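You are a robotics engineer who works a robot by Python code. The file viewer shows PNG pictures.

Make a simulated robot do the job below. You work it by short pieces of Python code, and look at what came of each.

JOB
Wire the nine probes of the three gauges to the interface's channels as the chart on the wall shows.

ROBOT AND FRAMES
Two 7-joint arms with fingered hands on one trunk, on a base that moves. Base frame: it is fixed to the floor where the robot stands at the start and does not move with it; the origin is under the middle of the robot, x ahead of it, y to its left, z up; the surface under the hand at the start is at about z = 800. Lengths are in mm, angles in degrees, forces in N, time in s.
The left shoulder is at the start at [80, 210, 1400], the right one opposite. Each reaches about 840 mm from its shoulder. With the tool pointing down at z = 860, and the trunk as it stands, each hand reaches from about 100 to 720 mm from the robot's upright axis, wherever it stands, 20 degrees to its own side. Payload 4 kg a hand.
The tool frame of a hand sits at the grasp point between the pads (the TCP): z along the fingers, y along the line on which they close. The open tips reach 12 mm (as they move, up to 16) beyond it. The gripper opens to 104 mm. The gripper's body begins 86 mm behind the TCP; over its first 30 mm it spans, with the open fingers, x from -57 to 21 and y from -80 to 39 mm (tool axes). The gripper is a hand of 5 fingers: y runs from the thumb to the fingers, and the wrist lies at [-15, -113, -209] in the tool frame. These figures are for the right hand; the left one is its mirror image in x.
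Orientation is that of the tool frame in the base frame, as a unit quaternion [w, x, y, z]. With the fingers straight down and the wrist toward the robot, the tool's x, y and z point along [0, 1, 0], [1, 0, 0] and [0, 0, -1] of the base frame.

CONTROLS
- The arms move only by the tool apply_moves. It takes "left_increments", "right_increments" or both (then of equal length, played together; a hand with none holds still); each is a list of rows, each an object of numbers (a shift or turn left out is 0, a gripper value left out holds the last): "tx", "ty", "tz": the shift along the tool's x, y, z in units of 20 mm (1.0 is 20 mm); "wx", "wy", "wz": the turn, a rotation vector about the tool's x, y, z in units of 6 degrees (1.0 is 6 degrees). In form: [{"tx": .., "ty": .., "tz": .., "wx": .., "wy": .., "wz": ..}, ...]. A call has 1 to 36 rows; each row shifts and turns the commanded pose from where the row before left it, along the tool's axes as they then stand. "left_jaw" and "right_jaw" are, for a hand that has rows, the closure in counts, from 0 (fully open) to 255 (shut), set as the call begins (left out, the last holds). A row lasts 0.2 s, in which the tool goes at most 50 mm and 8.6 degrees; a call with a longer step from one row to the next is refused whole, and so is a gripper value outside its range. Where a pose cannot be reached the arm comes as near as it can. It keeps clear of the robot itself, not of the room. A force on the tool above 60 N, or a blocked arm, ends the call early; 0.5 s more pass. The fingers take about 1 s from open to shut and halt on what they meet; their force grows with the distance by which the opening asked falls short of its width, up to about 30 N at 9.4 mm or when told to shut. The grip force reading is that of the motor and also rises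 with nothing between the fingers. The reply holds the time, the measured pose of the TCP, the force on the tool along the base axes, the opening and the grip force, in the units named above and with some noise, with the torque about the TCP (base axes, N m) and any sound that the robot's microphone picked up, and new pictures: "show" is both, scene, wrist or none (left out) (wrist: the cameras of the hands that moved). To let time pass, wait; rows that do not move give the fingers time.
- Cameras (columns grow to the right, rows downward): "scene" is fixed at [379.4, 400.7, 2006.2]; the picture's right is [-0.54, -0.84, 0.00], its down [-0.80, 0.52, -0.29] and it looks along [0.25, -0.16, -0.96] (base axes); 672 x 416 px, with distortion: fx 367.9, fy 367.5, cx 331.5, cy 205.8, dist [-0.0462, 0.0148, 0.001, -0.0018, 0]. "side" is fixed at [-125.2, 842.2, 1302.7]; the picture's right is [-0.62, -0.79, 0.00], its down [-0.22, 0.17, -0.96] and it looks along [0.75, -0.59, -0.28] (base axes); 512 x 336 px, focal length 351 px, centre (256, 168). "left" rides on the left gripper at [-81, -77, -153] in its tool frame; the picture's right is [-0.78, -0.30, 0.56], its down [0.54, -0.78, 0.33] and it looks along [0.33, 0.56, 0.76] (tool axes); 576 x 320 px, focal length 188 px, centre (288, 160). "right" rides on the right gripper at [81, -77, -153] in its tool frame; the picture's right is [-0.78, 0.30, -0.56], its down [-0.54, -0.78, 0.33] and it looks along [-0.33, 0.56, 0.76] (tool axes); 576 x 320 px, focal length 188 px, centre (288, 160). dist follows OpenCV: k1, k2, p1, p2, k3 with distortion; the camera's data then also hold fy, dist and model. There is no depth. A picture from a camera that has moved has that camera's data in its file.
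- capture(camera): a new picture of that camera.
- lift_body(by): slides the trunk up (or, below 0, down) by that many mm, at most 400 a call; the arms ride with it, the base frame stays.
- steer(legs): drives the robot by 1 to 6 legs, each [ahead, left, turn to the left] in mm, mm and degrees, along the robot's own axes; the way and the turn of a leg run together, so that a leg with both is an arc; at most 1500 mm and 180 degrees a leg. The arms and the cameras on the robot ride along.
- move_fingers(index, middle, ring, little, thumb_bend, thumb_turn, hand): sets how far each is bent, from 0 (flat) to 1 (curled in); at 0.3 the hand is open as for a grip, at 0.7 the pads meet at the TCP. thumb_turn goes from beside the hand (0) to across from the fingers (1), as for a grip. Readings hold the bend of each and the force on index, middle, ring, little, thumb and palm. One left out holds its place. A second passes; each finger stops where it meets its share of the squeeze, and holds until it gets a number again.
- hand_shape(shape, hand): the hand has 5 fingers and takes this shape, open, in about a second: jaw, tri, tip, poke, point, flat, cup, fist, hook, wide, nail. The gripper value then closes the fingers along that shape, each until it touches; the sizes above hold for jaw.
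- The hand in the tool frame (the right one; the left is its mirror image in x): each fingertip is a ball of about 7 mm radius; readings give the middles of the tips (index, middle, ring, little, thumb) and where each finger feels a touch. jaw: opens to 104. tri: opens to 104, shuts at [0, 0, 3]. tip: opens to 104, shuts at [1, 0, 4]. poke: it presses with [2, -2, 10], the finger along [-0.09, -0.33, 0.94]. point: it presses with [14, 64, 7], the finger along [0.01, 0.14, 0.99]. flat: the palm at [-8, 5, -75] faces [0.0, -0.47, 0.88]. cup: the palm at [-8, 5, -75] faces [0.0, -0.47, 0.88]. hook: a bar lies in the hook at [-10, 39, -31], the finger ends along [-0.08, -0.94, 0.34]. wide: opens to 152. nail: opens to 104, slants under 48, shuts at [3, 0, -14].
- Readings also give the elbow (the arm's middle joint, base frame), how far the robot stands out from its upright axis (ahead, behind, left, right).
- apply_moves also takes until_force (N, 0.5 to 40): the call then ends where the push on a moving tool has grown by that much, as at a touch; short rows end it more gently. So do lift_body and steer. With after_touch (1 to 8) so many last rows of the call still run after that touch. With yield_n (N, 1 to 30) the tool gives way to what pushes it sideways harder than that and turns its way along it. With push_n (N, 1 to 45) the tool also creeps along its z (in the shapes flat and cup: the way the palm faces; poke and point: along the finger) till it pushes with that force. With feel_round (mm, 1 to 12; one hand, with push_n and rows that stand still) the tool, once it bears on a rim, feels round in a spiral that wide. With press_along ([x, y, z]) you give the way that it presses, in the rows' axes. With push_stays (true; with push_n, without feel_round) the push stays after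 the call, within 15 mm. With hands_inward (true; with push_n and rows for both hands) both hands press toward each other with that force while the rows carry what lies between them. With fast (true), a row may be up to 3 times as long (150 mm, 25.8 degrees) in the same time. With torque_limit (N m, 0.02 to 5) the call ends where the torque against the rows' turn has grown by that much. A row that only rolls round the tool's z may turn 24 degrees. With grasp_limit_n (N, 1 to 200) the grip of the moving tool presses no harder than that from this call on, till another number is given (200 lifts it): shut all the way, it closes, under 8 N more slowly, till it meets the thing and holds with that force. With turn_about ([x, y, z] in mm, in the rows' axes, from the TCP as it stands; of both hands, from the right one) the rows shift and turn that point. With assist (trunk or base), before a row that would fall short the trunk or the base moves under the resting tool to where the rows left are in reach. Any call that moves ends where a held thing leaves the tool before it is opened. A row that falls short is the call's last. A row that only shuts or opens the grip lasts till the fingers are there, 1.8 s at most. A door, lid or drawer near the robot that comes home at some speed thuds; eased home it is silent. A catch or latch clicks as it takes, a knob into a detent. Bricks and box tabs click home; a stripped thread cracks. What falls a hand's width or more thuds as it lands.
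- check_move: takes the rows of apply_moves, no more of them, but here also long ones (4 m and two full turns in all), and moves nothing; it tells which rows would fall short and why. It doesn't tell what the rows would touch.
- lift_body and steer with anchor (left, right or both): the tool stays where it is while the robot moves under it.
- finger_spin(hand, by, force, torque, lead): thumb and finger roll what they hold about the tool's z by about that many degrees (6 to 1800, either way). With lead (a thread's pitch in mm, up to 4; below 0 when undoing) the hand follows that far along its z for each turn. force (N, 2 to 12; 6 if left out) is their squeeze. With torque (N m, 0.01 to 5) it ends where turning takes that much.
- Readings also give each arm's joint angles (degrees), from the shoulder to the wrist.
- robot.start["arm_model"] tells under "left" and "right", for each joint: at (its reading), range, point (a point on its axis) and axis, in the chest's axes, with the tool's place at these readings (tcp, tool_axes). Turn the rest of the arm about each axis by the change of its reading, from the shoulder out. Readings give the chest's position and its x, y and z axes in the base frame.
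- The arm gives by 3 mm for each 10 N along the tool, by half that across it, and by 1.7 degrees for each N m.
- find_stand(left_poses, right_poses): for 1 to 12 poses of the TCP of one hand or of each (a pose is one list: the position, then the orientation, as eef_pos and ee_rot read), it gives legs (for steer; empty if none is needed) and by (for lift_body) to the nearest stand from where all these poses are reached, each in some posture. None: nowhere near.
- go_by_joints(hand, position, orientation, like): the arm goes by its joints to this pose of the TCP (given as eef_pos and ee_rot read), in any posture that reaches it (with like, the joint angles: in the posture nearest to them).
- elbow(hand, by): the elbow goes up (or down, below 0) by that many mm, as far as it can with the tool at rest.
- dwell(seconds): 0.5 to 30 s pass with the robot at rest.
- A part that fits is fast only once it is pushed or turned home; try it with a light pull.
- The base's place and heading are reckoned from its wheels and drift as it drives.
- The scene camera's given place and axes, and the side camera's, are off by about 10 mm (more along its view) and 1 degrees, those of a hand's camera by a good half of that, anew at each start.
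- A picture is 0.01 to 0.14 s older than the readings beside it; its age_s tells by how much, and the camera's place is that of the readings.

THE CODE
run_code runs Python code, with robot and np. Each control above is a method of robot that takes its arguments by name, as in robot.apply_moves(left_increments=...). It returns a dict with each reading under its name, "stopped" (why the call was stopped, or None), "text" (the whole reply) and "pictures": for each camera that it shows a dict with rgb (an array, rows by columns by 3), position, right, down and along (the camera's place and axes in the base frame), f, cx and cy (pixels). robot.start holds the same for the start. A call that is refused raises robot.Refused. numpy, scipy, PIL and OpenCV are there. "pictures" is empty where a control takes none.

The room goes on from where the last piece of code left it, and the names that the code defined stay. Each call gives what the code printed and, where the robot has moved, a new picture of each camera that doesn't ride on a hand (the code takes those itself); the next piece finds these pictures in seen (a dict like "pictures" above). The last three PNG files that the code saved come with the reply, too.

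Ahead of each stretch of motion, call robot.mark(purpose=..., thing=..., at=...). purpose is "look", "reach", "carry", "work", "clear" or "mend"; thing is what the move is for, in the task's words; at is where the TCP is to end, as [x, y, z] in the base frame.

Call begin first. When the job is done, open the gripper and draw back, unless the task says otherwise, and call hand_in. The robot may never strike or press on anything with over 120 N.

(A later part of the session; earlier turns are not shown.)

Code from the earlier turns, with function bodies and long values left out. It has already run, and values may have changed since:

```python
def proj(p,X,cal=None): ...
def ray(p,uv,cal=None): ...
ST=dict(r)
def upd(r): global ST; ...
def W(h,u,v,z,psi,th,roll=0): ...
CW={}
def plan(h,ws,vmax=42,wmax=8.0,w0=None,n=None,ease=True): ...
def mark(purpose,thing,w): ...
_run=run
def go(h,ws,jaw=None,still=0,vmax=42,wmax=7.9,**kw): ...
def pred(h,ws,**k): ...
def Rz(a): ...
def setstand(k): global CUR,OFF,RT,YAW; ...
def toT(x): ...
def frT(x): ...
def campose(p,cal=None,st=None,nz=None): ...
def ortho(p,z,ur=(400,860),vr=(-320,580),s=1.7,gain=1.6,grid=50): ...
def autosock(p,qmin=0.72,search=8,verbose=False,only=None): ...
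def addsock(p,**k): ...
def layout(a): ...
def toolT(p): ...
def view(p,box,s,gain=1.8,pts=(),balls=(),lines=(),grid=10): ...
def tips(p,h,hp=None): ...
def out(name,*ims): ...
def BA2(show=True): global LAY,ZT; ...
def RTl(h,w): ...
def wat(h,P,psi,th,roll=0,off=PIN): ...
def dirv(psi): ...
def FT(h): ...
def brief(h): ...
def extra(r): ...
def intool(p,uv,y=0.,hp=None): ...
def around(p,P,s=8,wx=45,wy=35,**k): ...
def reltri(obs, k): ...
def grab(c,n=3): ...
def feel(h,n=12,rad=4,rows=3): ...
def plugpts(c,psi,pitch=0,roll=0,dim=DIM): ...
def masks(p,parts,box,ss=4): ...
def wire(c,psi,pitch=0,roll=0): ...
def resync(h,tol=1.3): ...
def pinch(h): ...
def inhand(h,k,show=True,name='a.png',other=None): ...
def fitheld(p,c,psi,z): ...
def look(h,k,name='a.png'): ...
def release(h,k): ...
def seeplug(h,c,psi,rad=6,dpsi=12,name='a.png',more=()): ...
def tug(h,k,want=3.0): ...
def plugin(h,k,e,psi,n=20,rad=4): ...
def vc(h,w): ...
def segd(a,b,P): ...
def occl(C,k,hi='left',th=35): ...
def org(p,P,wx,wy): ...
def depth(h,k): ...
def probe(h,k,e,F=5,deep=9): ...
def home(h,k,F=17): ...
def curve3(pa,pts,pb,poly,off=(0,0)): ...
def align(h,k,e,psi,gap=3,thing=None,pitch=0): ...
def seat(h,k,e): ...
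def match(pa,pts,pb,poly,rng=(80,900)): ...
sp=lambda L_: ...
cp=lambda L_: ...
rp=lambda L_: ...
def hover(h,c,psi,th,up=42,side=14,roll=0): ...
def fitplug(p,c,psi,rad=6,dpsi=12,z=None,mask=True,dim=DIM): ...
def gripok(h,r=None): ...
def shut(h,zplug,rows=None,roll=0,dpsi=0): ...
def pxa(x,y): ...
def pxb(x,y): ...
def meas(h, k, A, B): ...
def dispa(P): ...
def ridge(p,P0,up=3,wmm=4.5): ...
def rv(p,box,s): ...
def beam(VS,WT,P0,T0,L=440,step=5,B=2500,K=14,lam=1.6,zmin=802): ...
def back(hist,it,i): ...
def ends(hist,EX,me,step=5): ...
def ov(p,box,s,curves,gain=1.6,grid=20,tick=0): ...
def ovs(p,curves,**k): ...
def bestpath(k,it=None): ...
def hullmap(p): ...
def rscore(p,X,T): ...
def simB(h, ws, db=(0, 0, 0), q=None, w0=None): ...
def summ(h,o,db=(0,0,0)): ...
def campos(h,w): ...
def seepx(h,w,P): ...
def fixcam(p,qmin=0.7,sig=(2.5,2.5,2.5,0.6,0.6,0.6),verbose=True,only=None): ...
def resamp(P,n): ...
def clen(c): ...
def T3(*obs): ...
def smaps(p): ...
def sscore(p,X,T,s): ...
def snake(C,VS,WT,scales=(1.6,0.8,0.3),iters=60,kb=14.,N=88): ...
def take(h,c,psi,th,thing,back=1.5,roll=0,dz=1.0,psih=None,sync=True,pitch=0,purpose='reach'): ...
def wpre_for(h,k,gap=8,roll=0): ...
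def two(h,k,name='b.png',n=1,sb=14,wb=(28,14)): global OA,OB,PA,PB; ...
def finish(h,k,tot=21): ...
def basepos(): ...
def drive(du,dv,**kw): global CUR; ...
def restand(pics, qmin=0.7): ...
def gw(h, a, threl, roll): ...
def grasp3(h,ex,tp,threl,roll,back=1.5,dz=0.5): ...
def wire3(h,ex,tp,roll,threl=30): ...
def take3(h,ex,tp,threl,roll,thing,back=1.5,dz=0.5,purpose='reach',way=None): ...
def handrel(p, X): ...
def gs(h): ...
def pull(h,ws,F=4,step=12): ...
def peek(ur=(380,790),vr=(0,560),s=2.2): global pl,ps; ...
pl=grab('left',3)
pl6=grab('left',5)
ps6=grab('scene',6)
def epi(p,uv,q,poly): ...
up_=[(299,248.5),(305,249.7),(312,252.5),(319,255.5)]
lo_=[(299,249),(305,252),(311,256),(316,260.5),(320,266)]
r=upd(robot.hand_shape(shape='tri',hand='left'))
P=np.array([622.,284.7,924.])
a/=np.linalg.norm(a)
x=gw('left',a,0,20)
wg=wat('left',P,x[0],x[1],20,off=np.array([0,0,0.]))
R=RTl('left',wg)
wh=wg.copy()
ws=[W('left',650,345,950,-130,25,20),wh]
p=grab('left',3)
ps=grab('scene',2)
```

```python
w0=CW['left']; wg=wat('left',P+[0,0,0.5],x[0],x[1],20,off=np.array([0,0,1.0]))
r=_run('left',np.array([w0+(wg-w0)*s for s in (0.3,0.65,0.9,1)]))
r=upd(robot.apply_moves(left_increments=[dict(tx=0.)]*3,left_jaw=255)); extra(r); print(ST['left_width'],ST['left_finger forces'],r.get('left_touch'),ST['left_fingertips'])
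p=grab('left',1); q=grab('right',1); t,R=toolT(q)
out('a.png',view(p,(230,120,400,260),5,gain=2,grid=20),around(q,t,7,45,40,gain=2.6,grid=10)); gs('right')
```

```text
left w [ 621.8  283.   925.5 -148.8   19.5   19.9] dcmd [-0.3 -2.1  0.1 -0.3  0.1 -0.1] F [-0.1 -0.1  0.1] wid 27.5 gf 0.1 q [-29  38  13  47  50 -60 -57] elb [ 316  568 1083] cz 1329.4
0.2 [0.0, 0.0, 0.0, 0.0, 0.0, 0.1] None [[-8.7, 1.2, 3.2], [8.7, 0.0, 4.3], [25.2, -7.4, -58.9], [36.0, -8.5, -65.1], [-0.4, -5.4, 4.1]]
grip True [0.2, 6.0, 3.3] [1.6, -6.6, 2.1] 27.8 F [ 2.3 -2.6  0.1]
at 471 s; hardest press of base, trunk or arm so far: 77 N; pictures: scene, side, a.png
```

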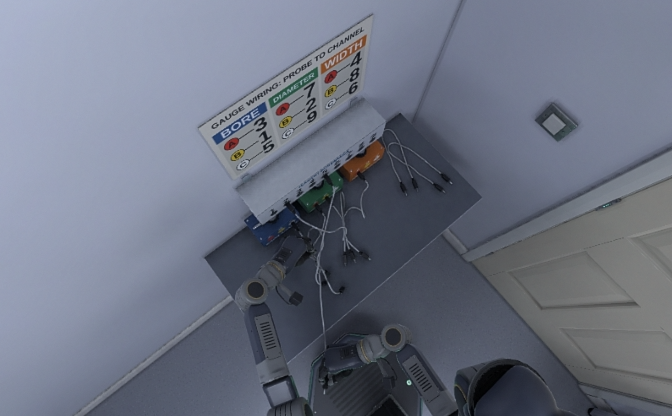

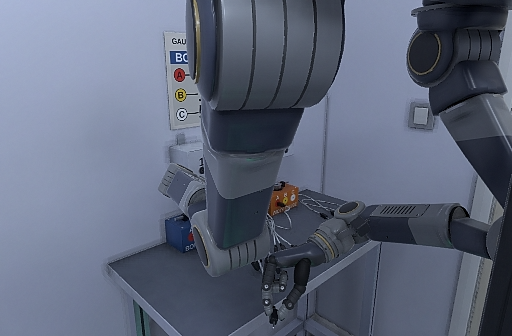

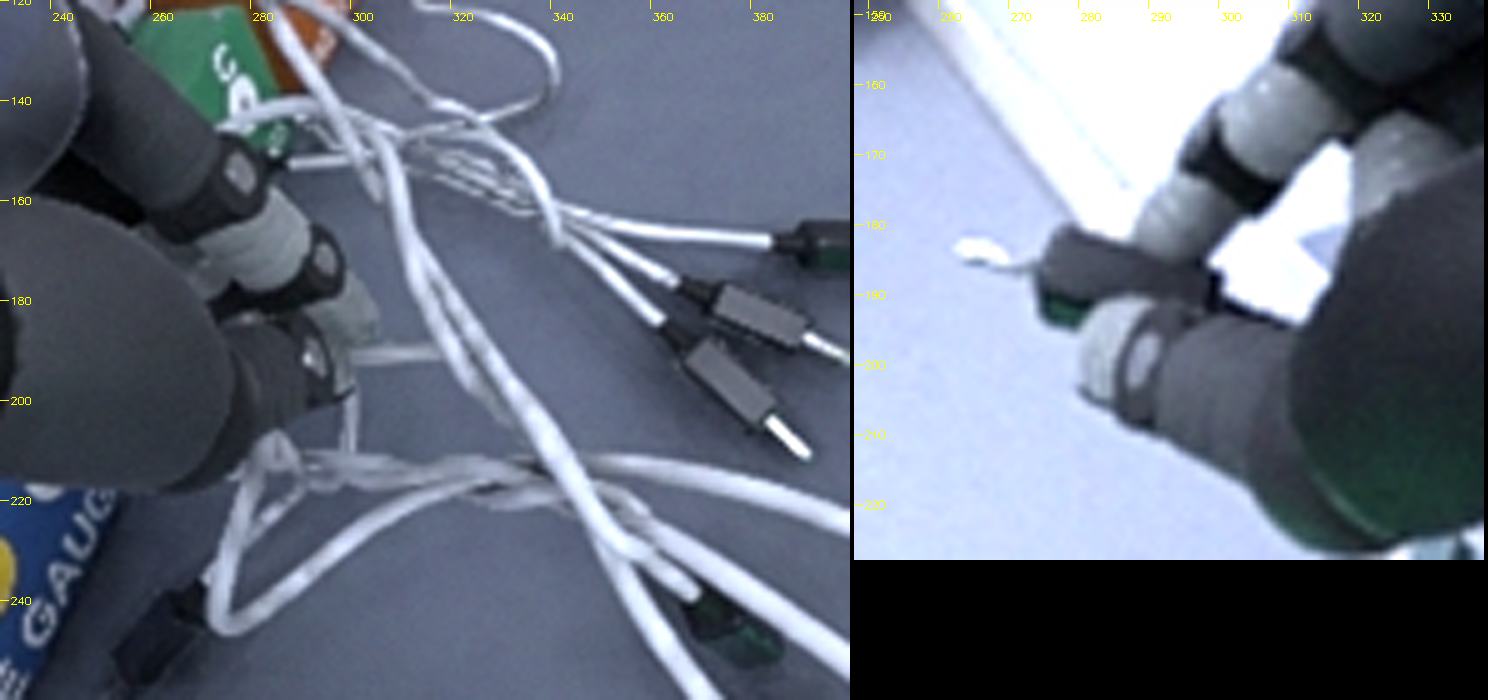

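```python
R=RTl('left',CW['left']); w0=CW['left'].copy()
r=_run('left',np.array([w0,w0+[*(R[:,2]*3),0,0,0],w0+[*(R[:,2]*10),0,0,0],w0+[*(R[:,2]*15),0,0,0]]),jaw=195)
r=upd(robot.apply_moves(left_increments=[dict(tx=0.)]*3,left_jaw=255)); extra(r); print(ST['left_width'],ST['left_finger forces'],r.get('left_touch'),ST['left_fingertips'])
p=grab('left',1)
out('a.png',view(p,(230,120,400,260),6,gain=2,grid=20)); gs('right')
```

```text
left w [ 620.3  275.   912.2 -148.7   19.3   19.8] dcmd [-0.1 -3.4  0.1 -0.2 -0.1 -0.2] F [0.  0.3 0.5] wid 25.1 gf 0.1 q [-29  39  14  43  51 -57 -59] elb [ 319  563 1081] cz 1329.4
0.0 [0.0, 0.1, 0.1, 0.0, 0.0, 0.0] None [[-8.8, -0.8, 2.7], [9.1, -0.4, 2.2], [24.8, -6.9, -59.3], [36.2, -7.0, -66.7], [0.4, -0.1, 0.9]]
grip True [0.7, 6.0, 2.9] [1.3, -8.3, 1.6] 28.1 F [ 3.  -1.1 -0.5]
at 476 s; hardest press of base, trunk or arm so far: 77 N; pictures: scene, side, a.png
```

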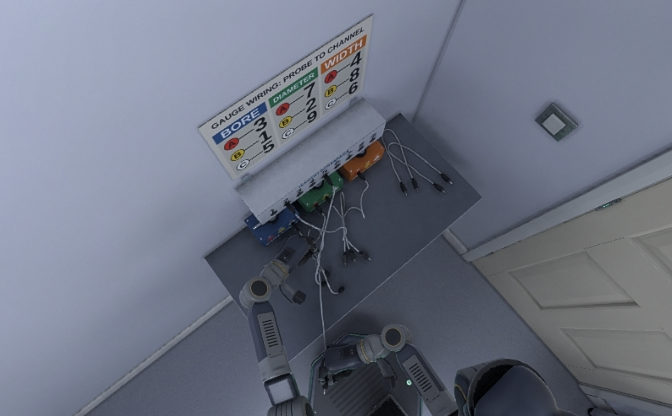

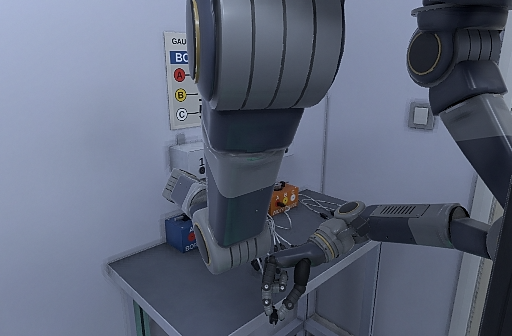

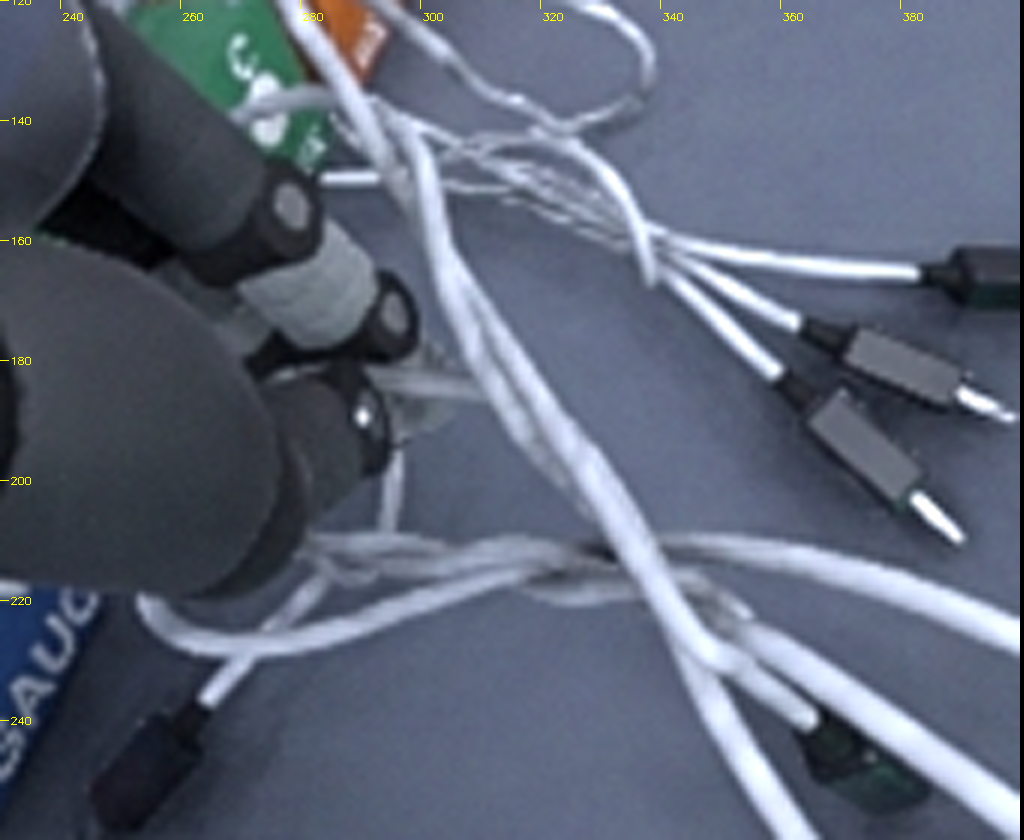

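```python
resync('right'); resync('left')
w=CW['right']; go('right',[w+[28,-30,-5,2,0,0]]); gs('right')
mark('mend','loop of the second loose lead, drawn out of the knot',W('left',675,520,900,-105,15,15))
def pullL(ws,F=4,step=12,h='left'):
    D=plan(h,ws,vmax=step,wmax=4,ease=False); r=_run(h,D,until_force=F); print(ST[h+'_finger forces'],r.get(h+'_touch')); return r
def peekL(n=1):
    global pl,ps
    pl=grab('left',n); ps=grab('scene',n)
    out('a.png',view(pl,(220,40,576,320),3.2,gain=1.7,grid=0),ortho(ps,830,ur=(420,790),vr=(80,560),s=2,gain=1.6))
r=pullL([W('left',655,305,915,-138,18,20),W('left',675,365,915,-120,15,20)]); peekL(); brief('right')
```

```text
right w [346.5 442.1 896.4 134.8  38.2 -20. ] dcmd [ 0.4  1.6  1.6 -0.1  0.1  0. ] F [-0.1 -0.1  0.3] wid 6.9 gf 30.5 q [ 26 -24 -14  98  62 -83 -65] elb [  40  288 1064] cz 1329.4
grip True [1.3, 6.6, 2.2] [1.9, -6.7, 3.9] 26.8 F [-0.1 -0.1  0.3]
left w [ 675.1  369.4  915.6 -119.9   14.9   20. ] dcmd [ 0.1  4.4  0.6  0.1 -0.1 -0. ] F [ 0.9 -0.8  0. ] wid 0.0 gf 29.8 q [-30  26  17  64  32 -40 -32] elb [ 263  591 1052] cz 1329.4
[0.0, 0.0, 0.0, 0.0, 0.1, 0.0] None
right w [346.5 442.2 896.5 134.8  38.2 -20. ] dcmd [ 0.4  1.7  1.7 -0.1  0.1  0. ] F [ 0.9 -0.2  0. ] wid 6.9 gf 29.8 q [ 26 -24 -14  98  62 -83 -65] elb [  40  288 1064] cz 1329.4
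at 486 s; hardest press of base, trunk or arm so far: 77 N; pictures: scene, side
```

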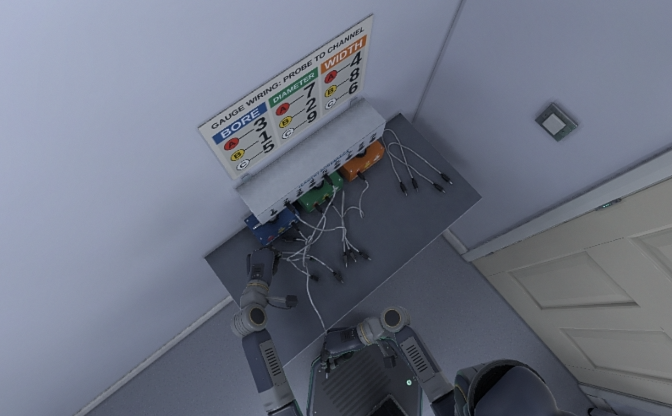

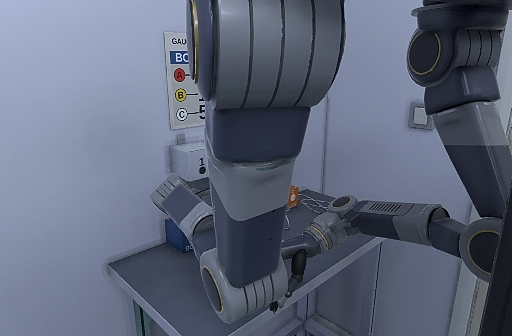

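```python
pl=grab('left',2); ps=grab('scene',2)
out('b.png',view(pl,(220,40,576,320),4,gain=1.7,grid=20)); out('c.png',ortho(ps,830,ur=(420,790),vr=(80,500),s=2.6,gain=1.6))
```

```text
at 486 s; hardest press of base, trunk or arm so far: 77 N; pictures: b.png, c.png
```

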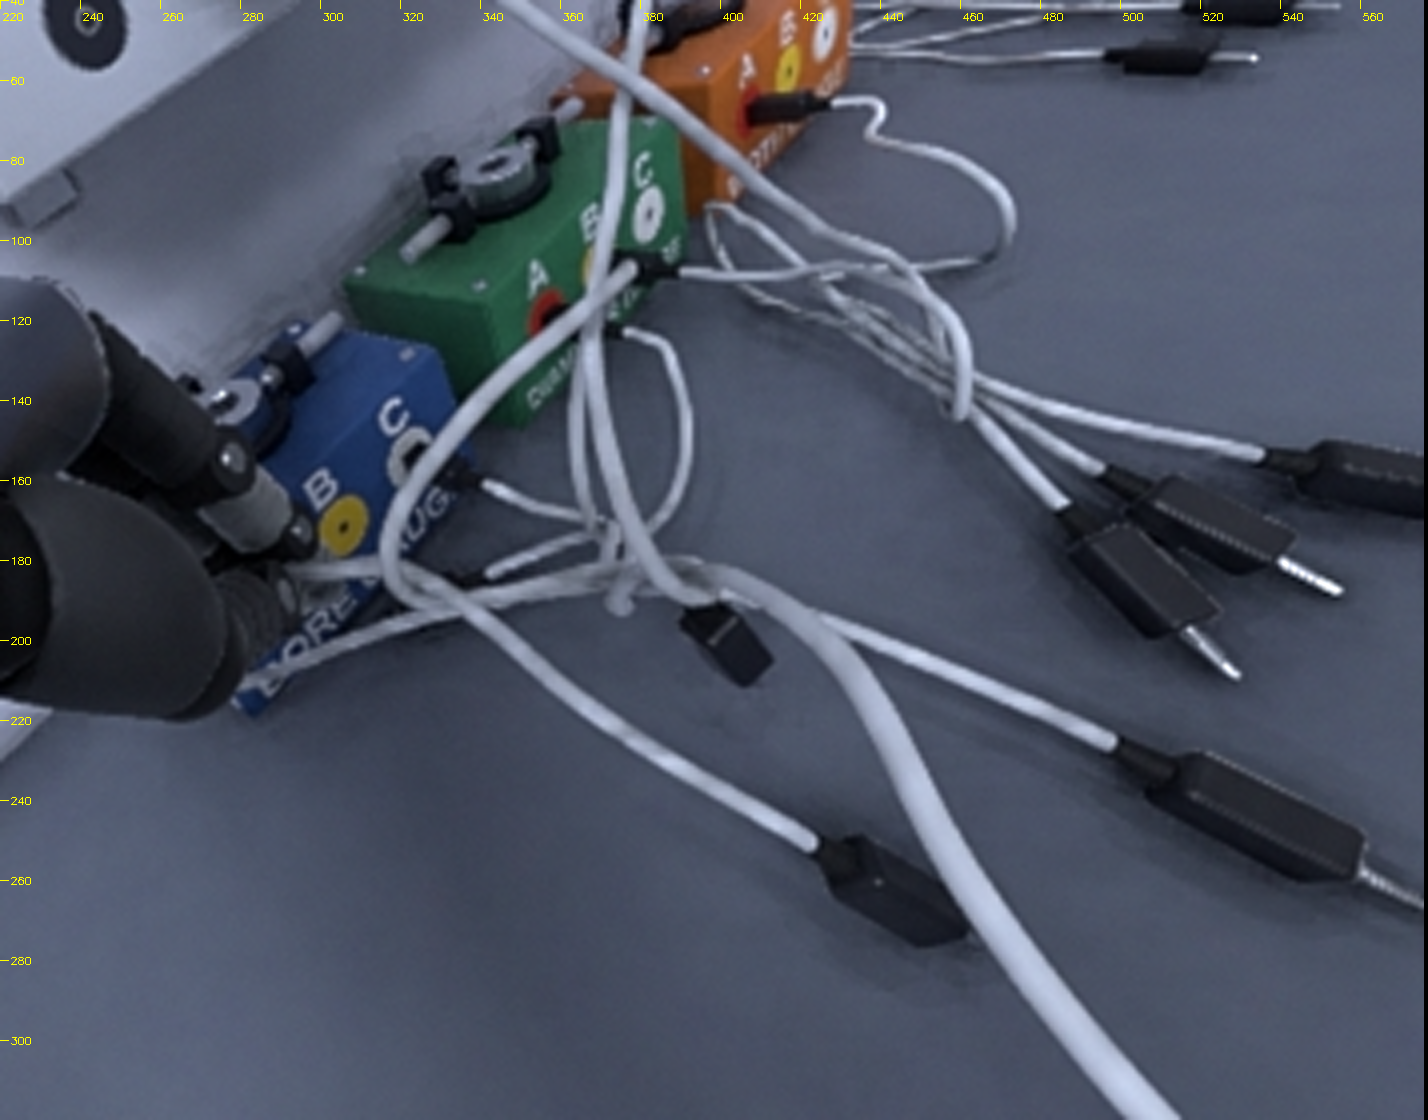

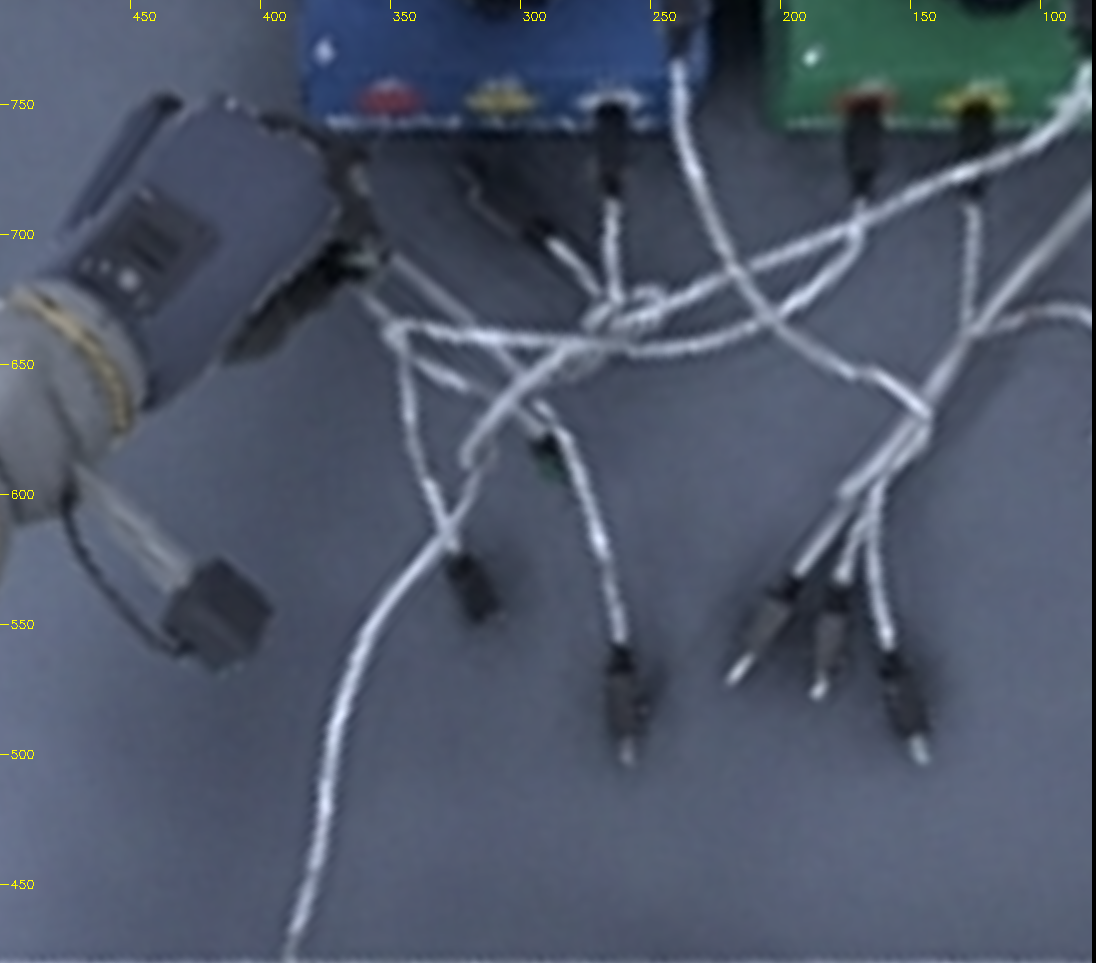

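```python
def peekL(n=1,box=(220,40,576,320),vr=(80,560)):
    global pl,ps
    pl=grab('left',n); ps=grab('scene',n+1)
    out('b.png',view(pl,box,3.4,gain=1.7,grid=20)); out('c.png',ortho(ps,830,ur=(420,790),vr=vr,s=2.4,gain=1.6))
r=pullL([W('left',680,450,912,-105,15,20)]); peekL(); gs('right')
```

```text
left w [ 679.4  450.8  913.8 -105.1   15.3   19.9] dcmd [-0.6  0.8  1.8 -0.1  0.3 -0.1] F [ 0.5 -1.   0. ] wid 0.0 gf 29.9 q [-30  18  22  74  23 -37 -18] elb [ 233  608 1039] cz 1329.4
[0.0, 0.0, 0.1, 0.1, 0.0, 0.0] None
grip True [0.8, 6.2, 2.9] [0.7, -6.8, 3.0] 27.8 F [ 0.3  0.2 -0.5]
at 490 s; hardest press of base, trunk or arm so far: 77 N; pictures: scene, side, b.png, c.png
```

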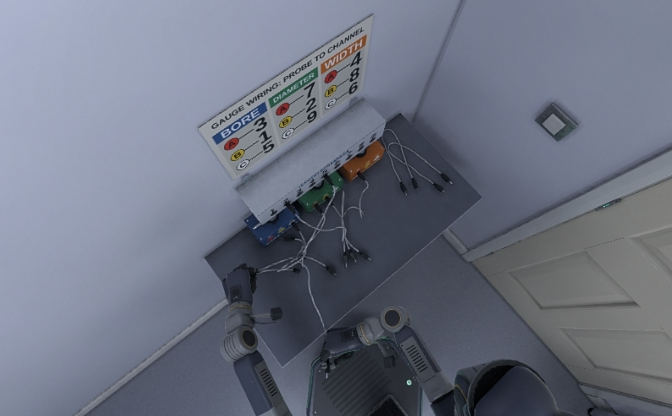

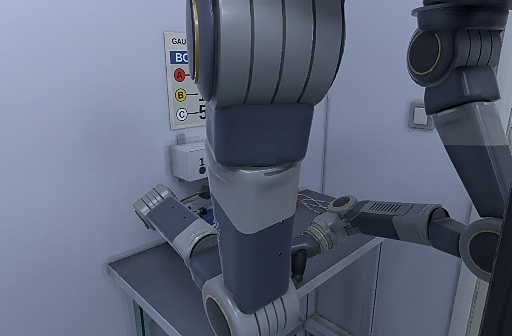

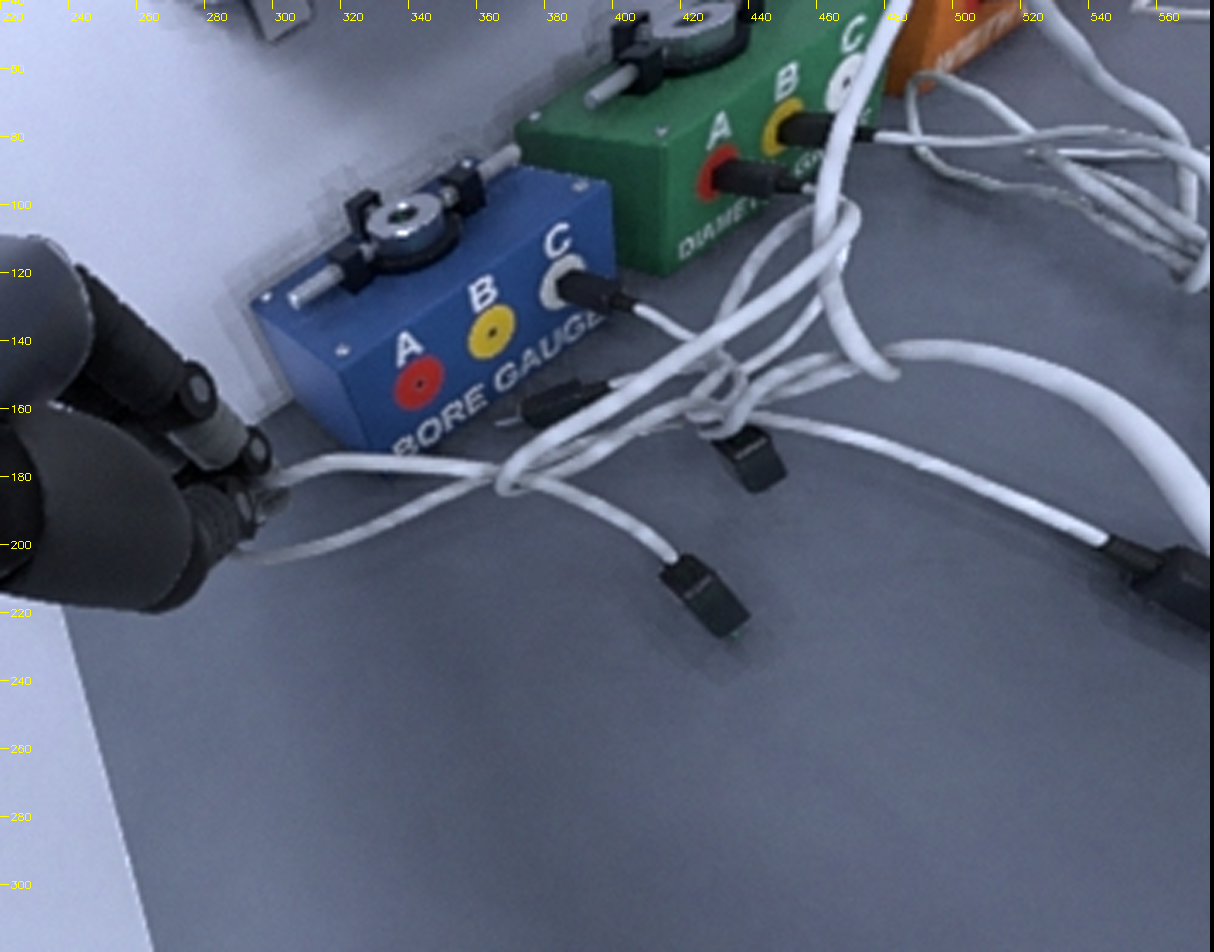

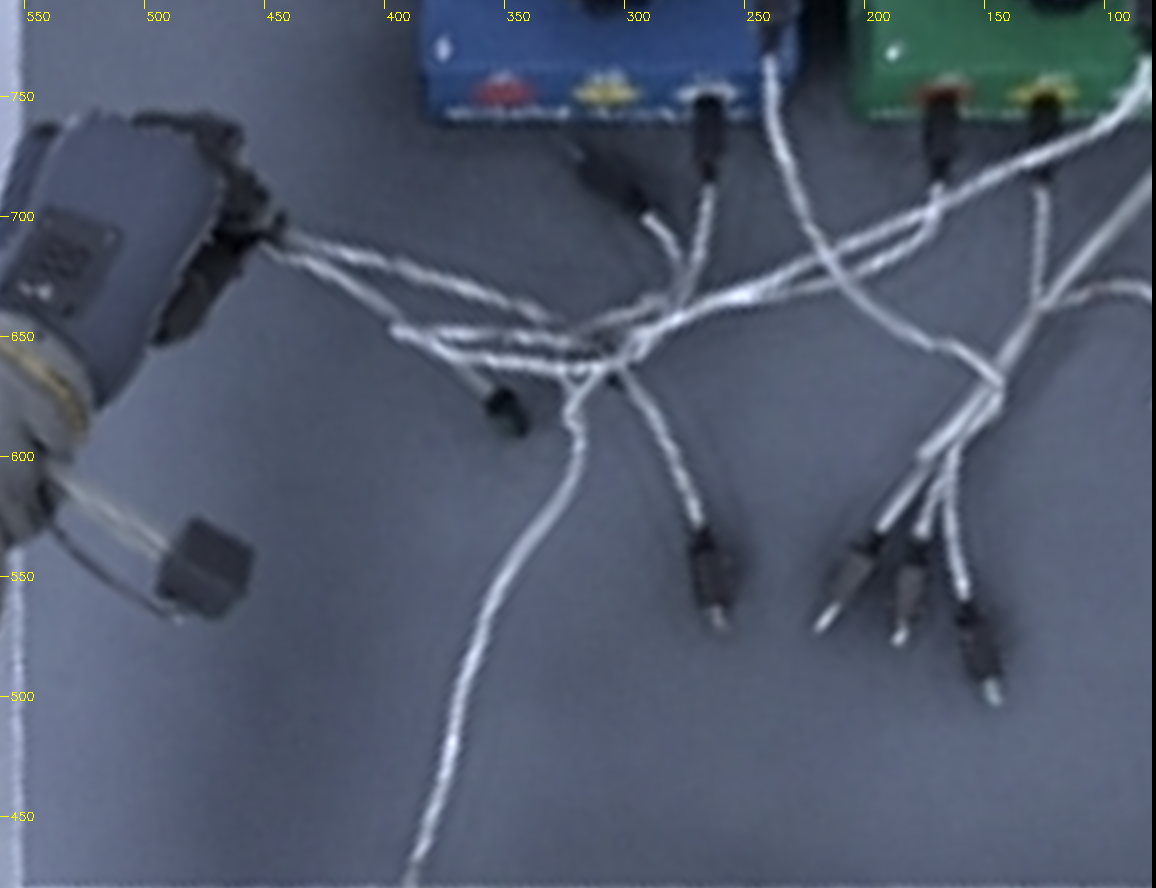

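```python
r=pullL([W('left',685,530,905,-100,15,20)]); peekL(box=(220,20,576,280),vr=(80,620)); gs('right')
```

```text
left w [684.  531.  905.  -99.8  14.8  20.1] dcmd [-1.   1.   0.   0.2 -0.2  0.1] F [ 0.1 -0.9 -1.1] wid 0.0 gf 29.9 q [-22  15  24  76  29 -39 -25] elb [ 224  622 1036] cz 1329.4
[0.0, 0.0, 0.0, 0.1, 0.0, 0.1] None
grip True [1.2, 6.1, 2.5] [1.2, -6.4, 2.8] 27.6 F [ 1.  -0.3  0.7]
at 494 s; hardest press of base, trunk or arm so far: 77 N; pictures: scene, side, b.png, c.png
```

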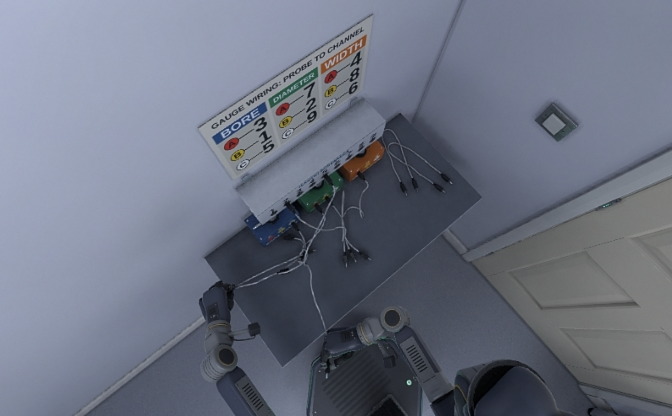

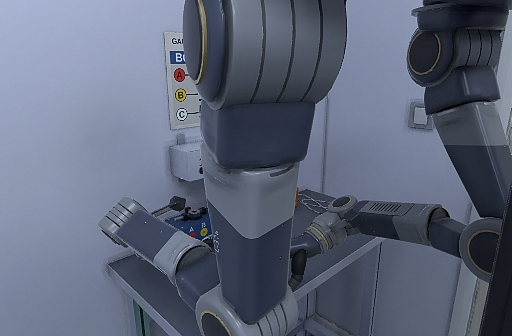

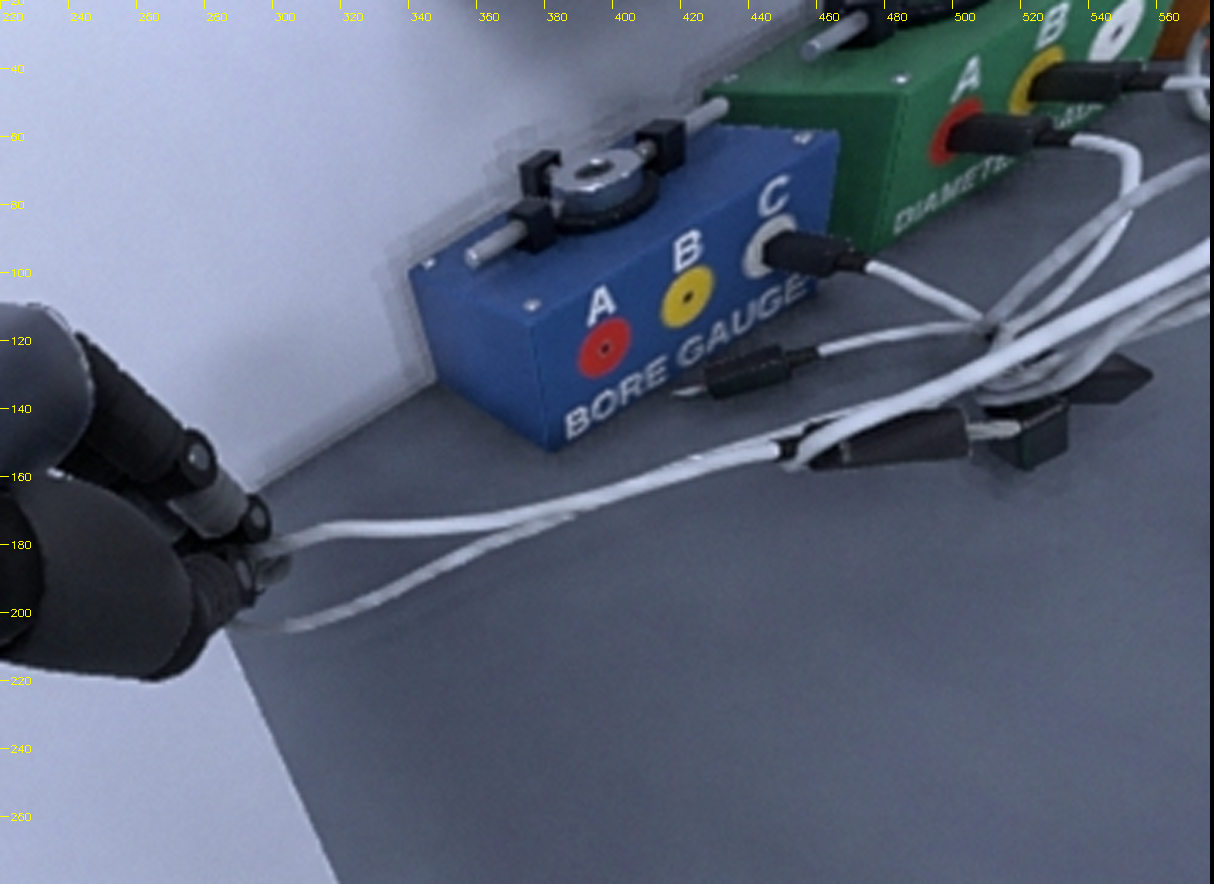

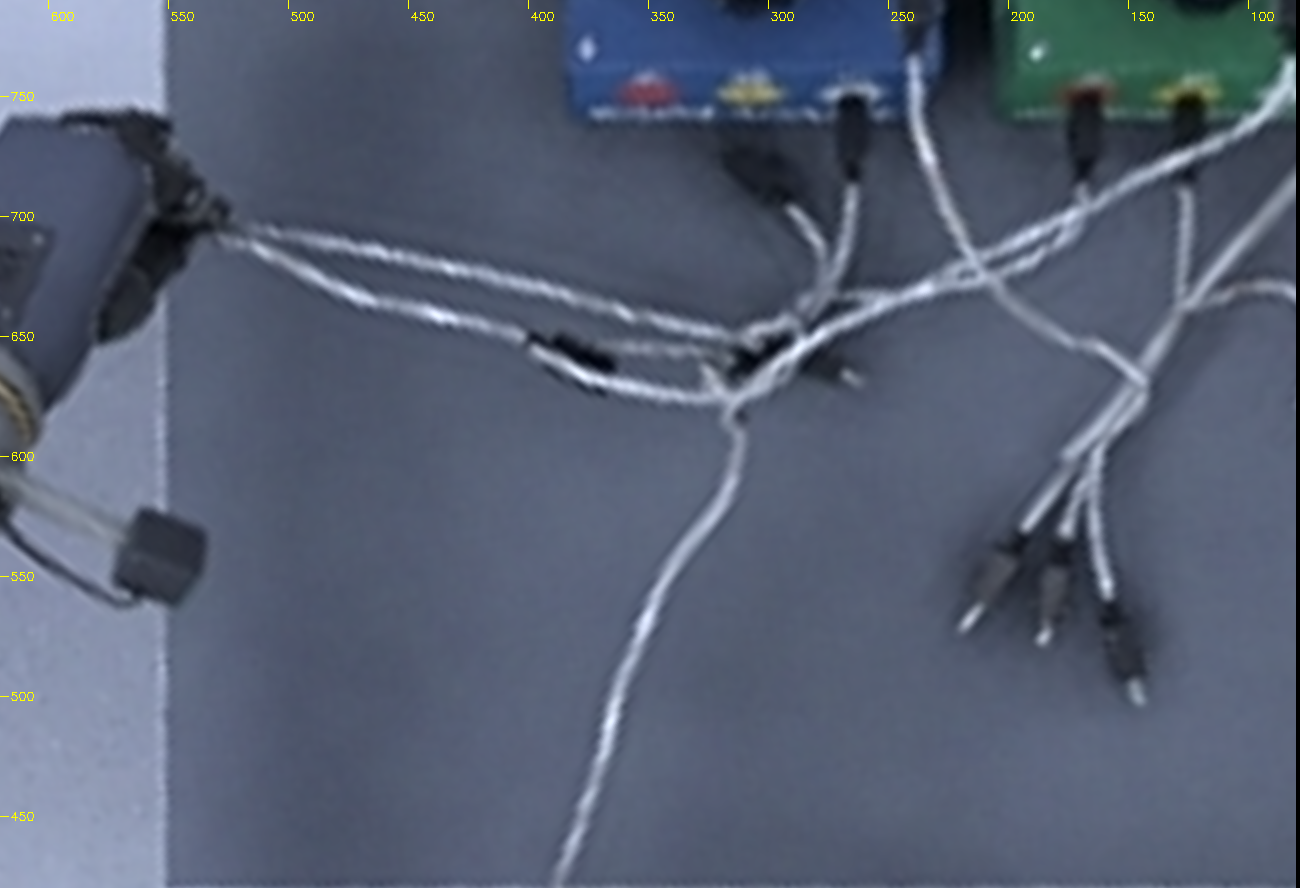

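```python
r=pullL([W('left',690,605,895,-100,15,20)],step=9); peekL(box=(220,20,576,280),vr=(80,680)); gs('right')
```

```text
> stopped in row 8 (left hand): the force on the tool changed by as much as was asked; the commanded pose now lies on the row's line, as far along as the tool got
left w [689.6 585.  898.3 -99.9  14.8  20.1] dcmd [0. 0. 0. 0. 0. 0.] F [-0.6 -3.4 -0.4] wid 0.0 gf 30.3 q [-16  17  28  73  37 -44 -39] elb [ 232  624 1037] cz 1329.6
[0.0, 0.0, 0.1, 0.0, 0.0, 0.0] None
grip True [0.6, 5.5, 3.2] [0.7, -7.5, 1.6] 28.1 F [ 0.8  0.2 -0.8]
at 498 s; hardest press of base, trunk or arm so far: 77 N; pictures: scene, side, b.png, c.png
```

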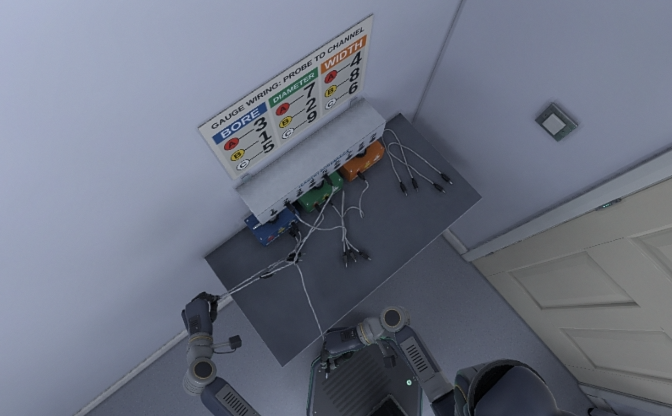

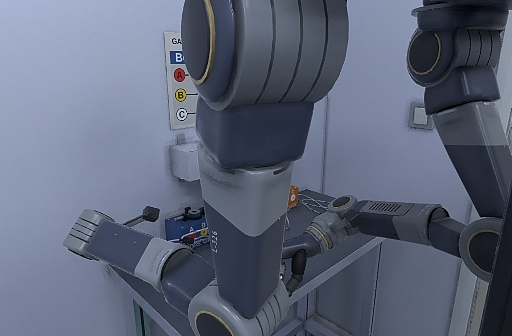

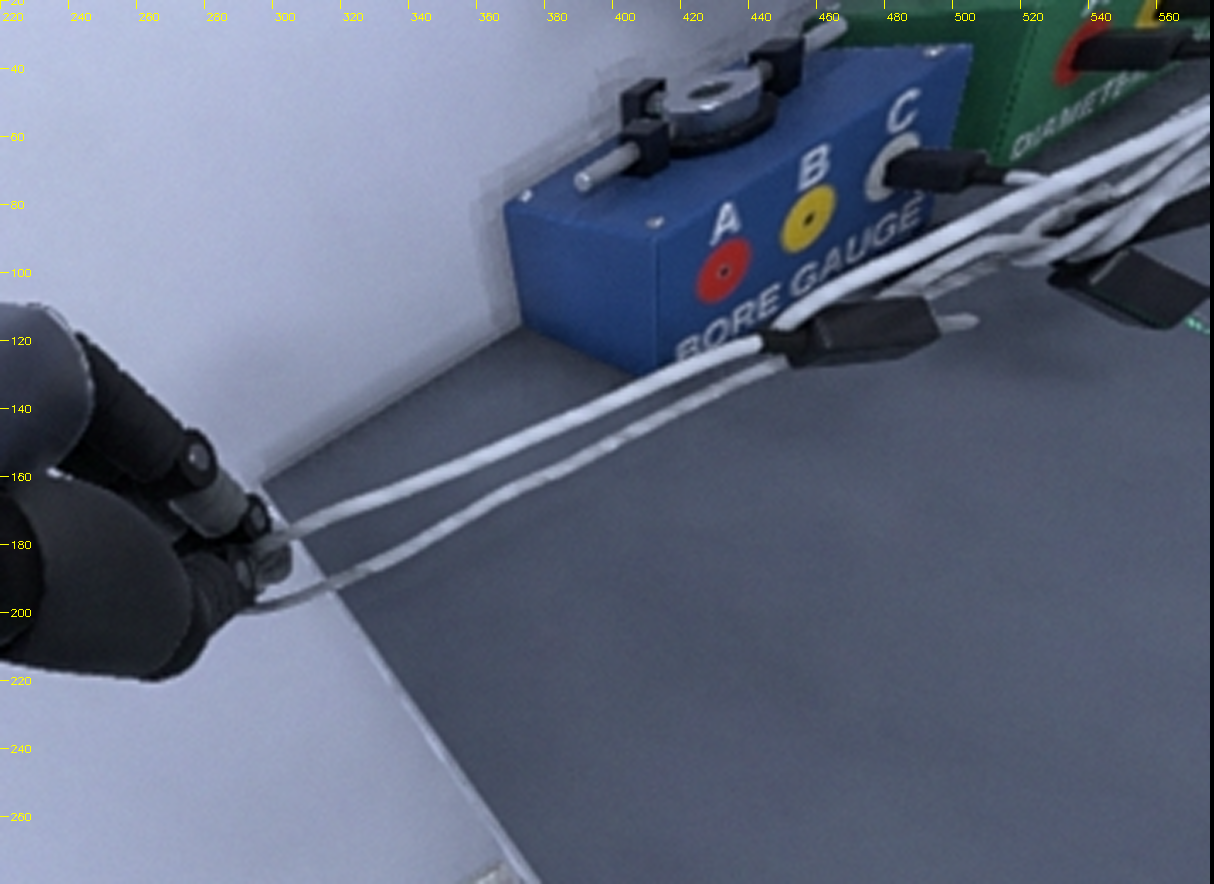

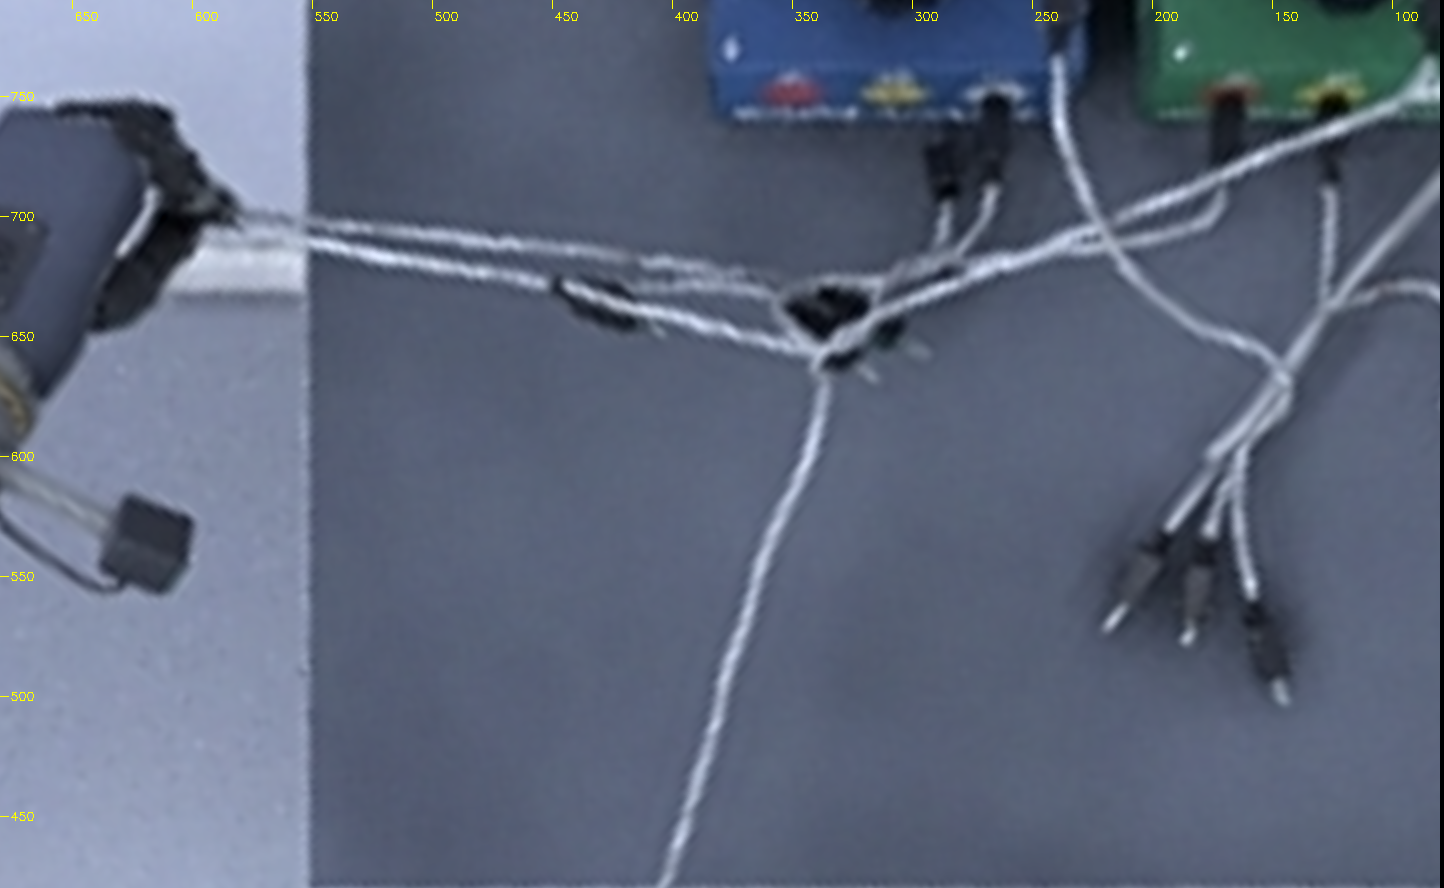

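```python
r=pullL([W('left',692,640,893,-100,15,20)],step=6,F=4); peekL(box=(280,0,576,240),vr=(80,680)); gs('right')
```

```text
> stopped in row 5 (left hand): the force on the tool changed by as much as was asked; the commanded pose now lies on the row's line, as far along as the tool got
left w [ 689.6  601.5  895.5 -100.1   14.7   19.9] dcmd [0. 0. 0. 0. 0. 0.] F [-1.1 -4.5 -0.9] wid 0.0 gf 30.3 q [-14  17  29  72  39 -46 -42] elb [ 238  622 1034] cz 1329.6
[0.0, 0.1, 0.1, 0.0, 0.1, 0.0] None
grip True [0.1, 6.3, 3.0] [1.4, -7.6, 3.2] 28.5 F [ 1.4 -1.7  0.6]
at 500 s; hardest press of base, trunk or arm so far: 77 N; pictures: scene, side, b.png, c.png
```

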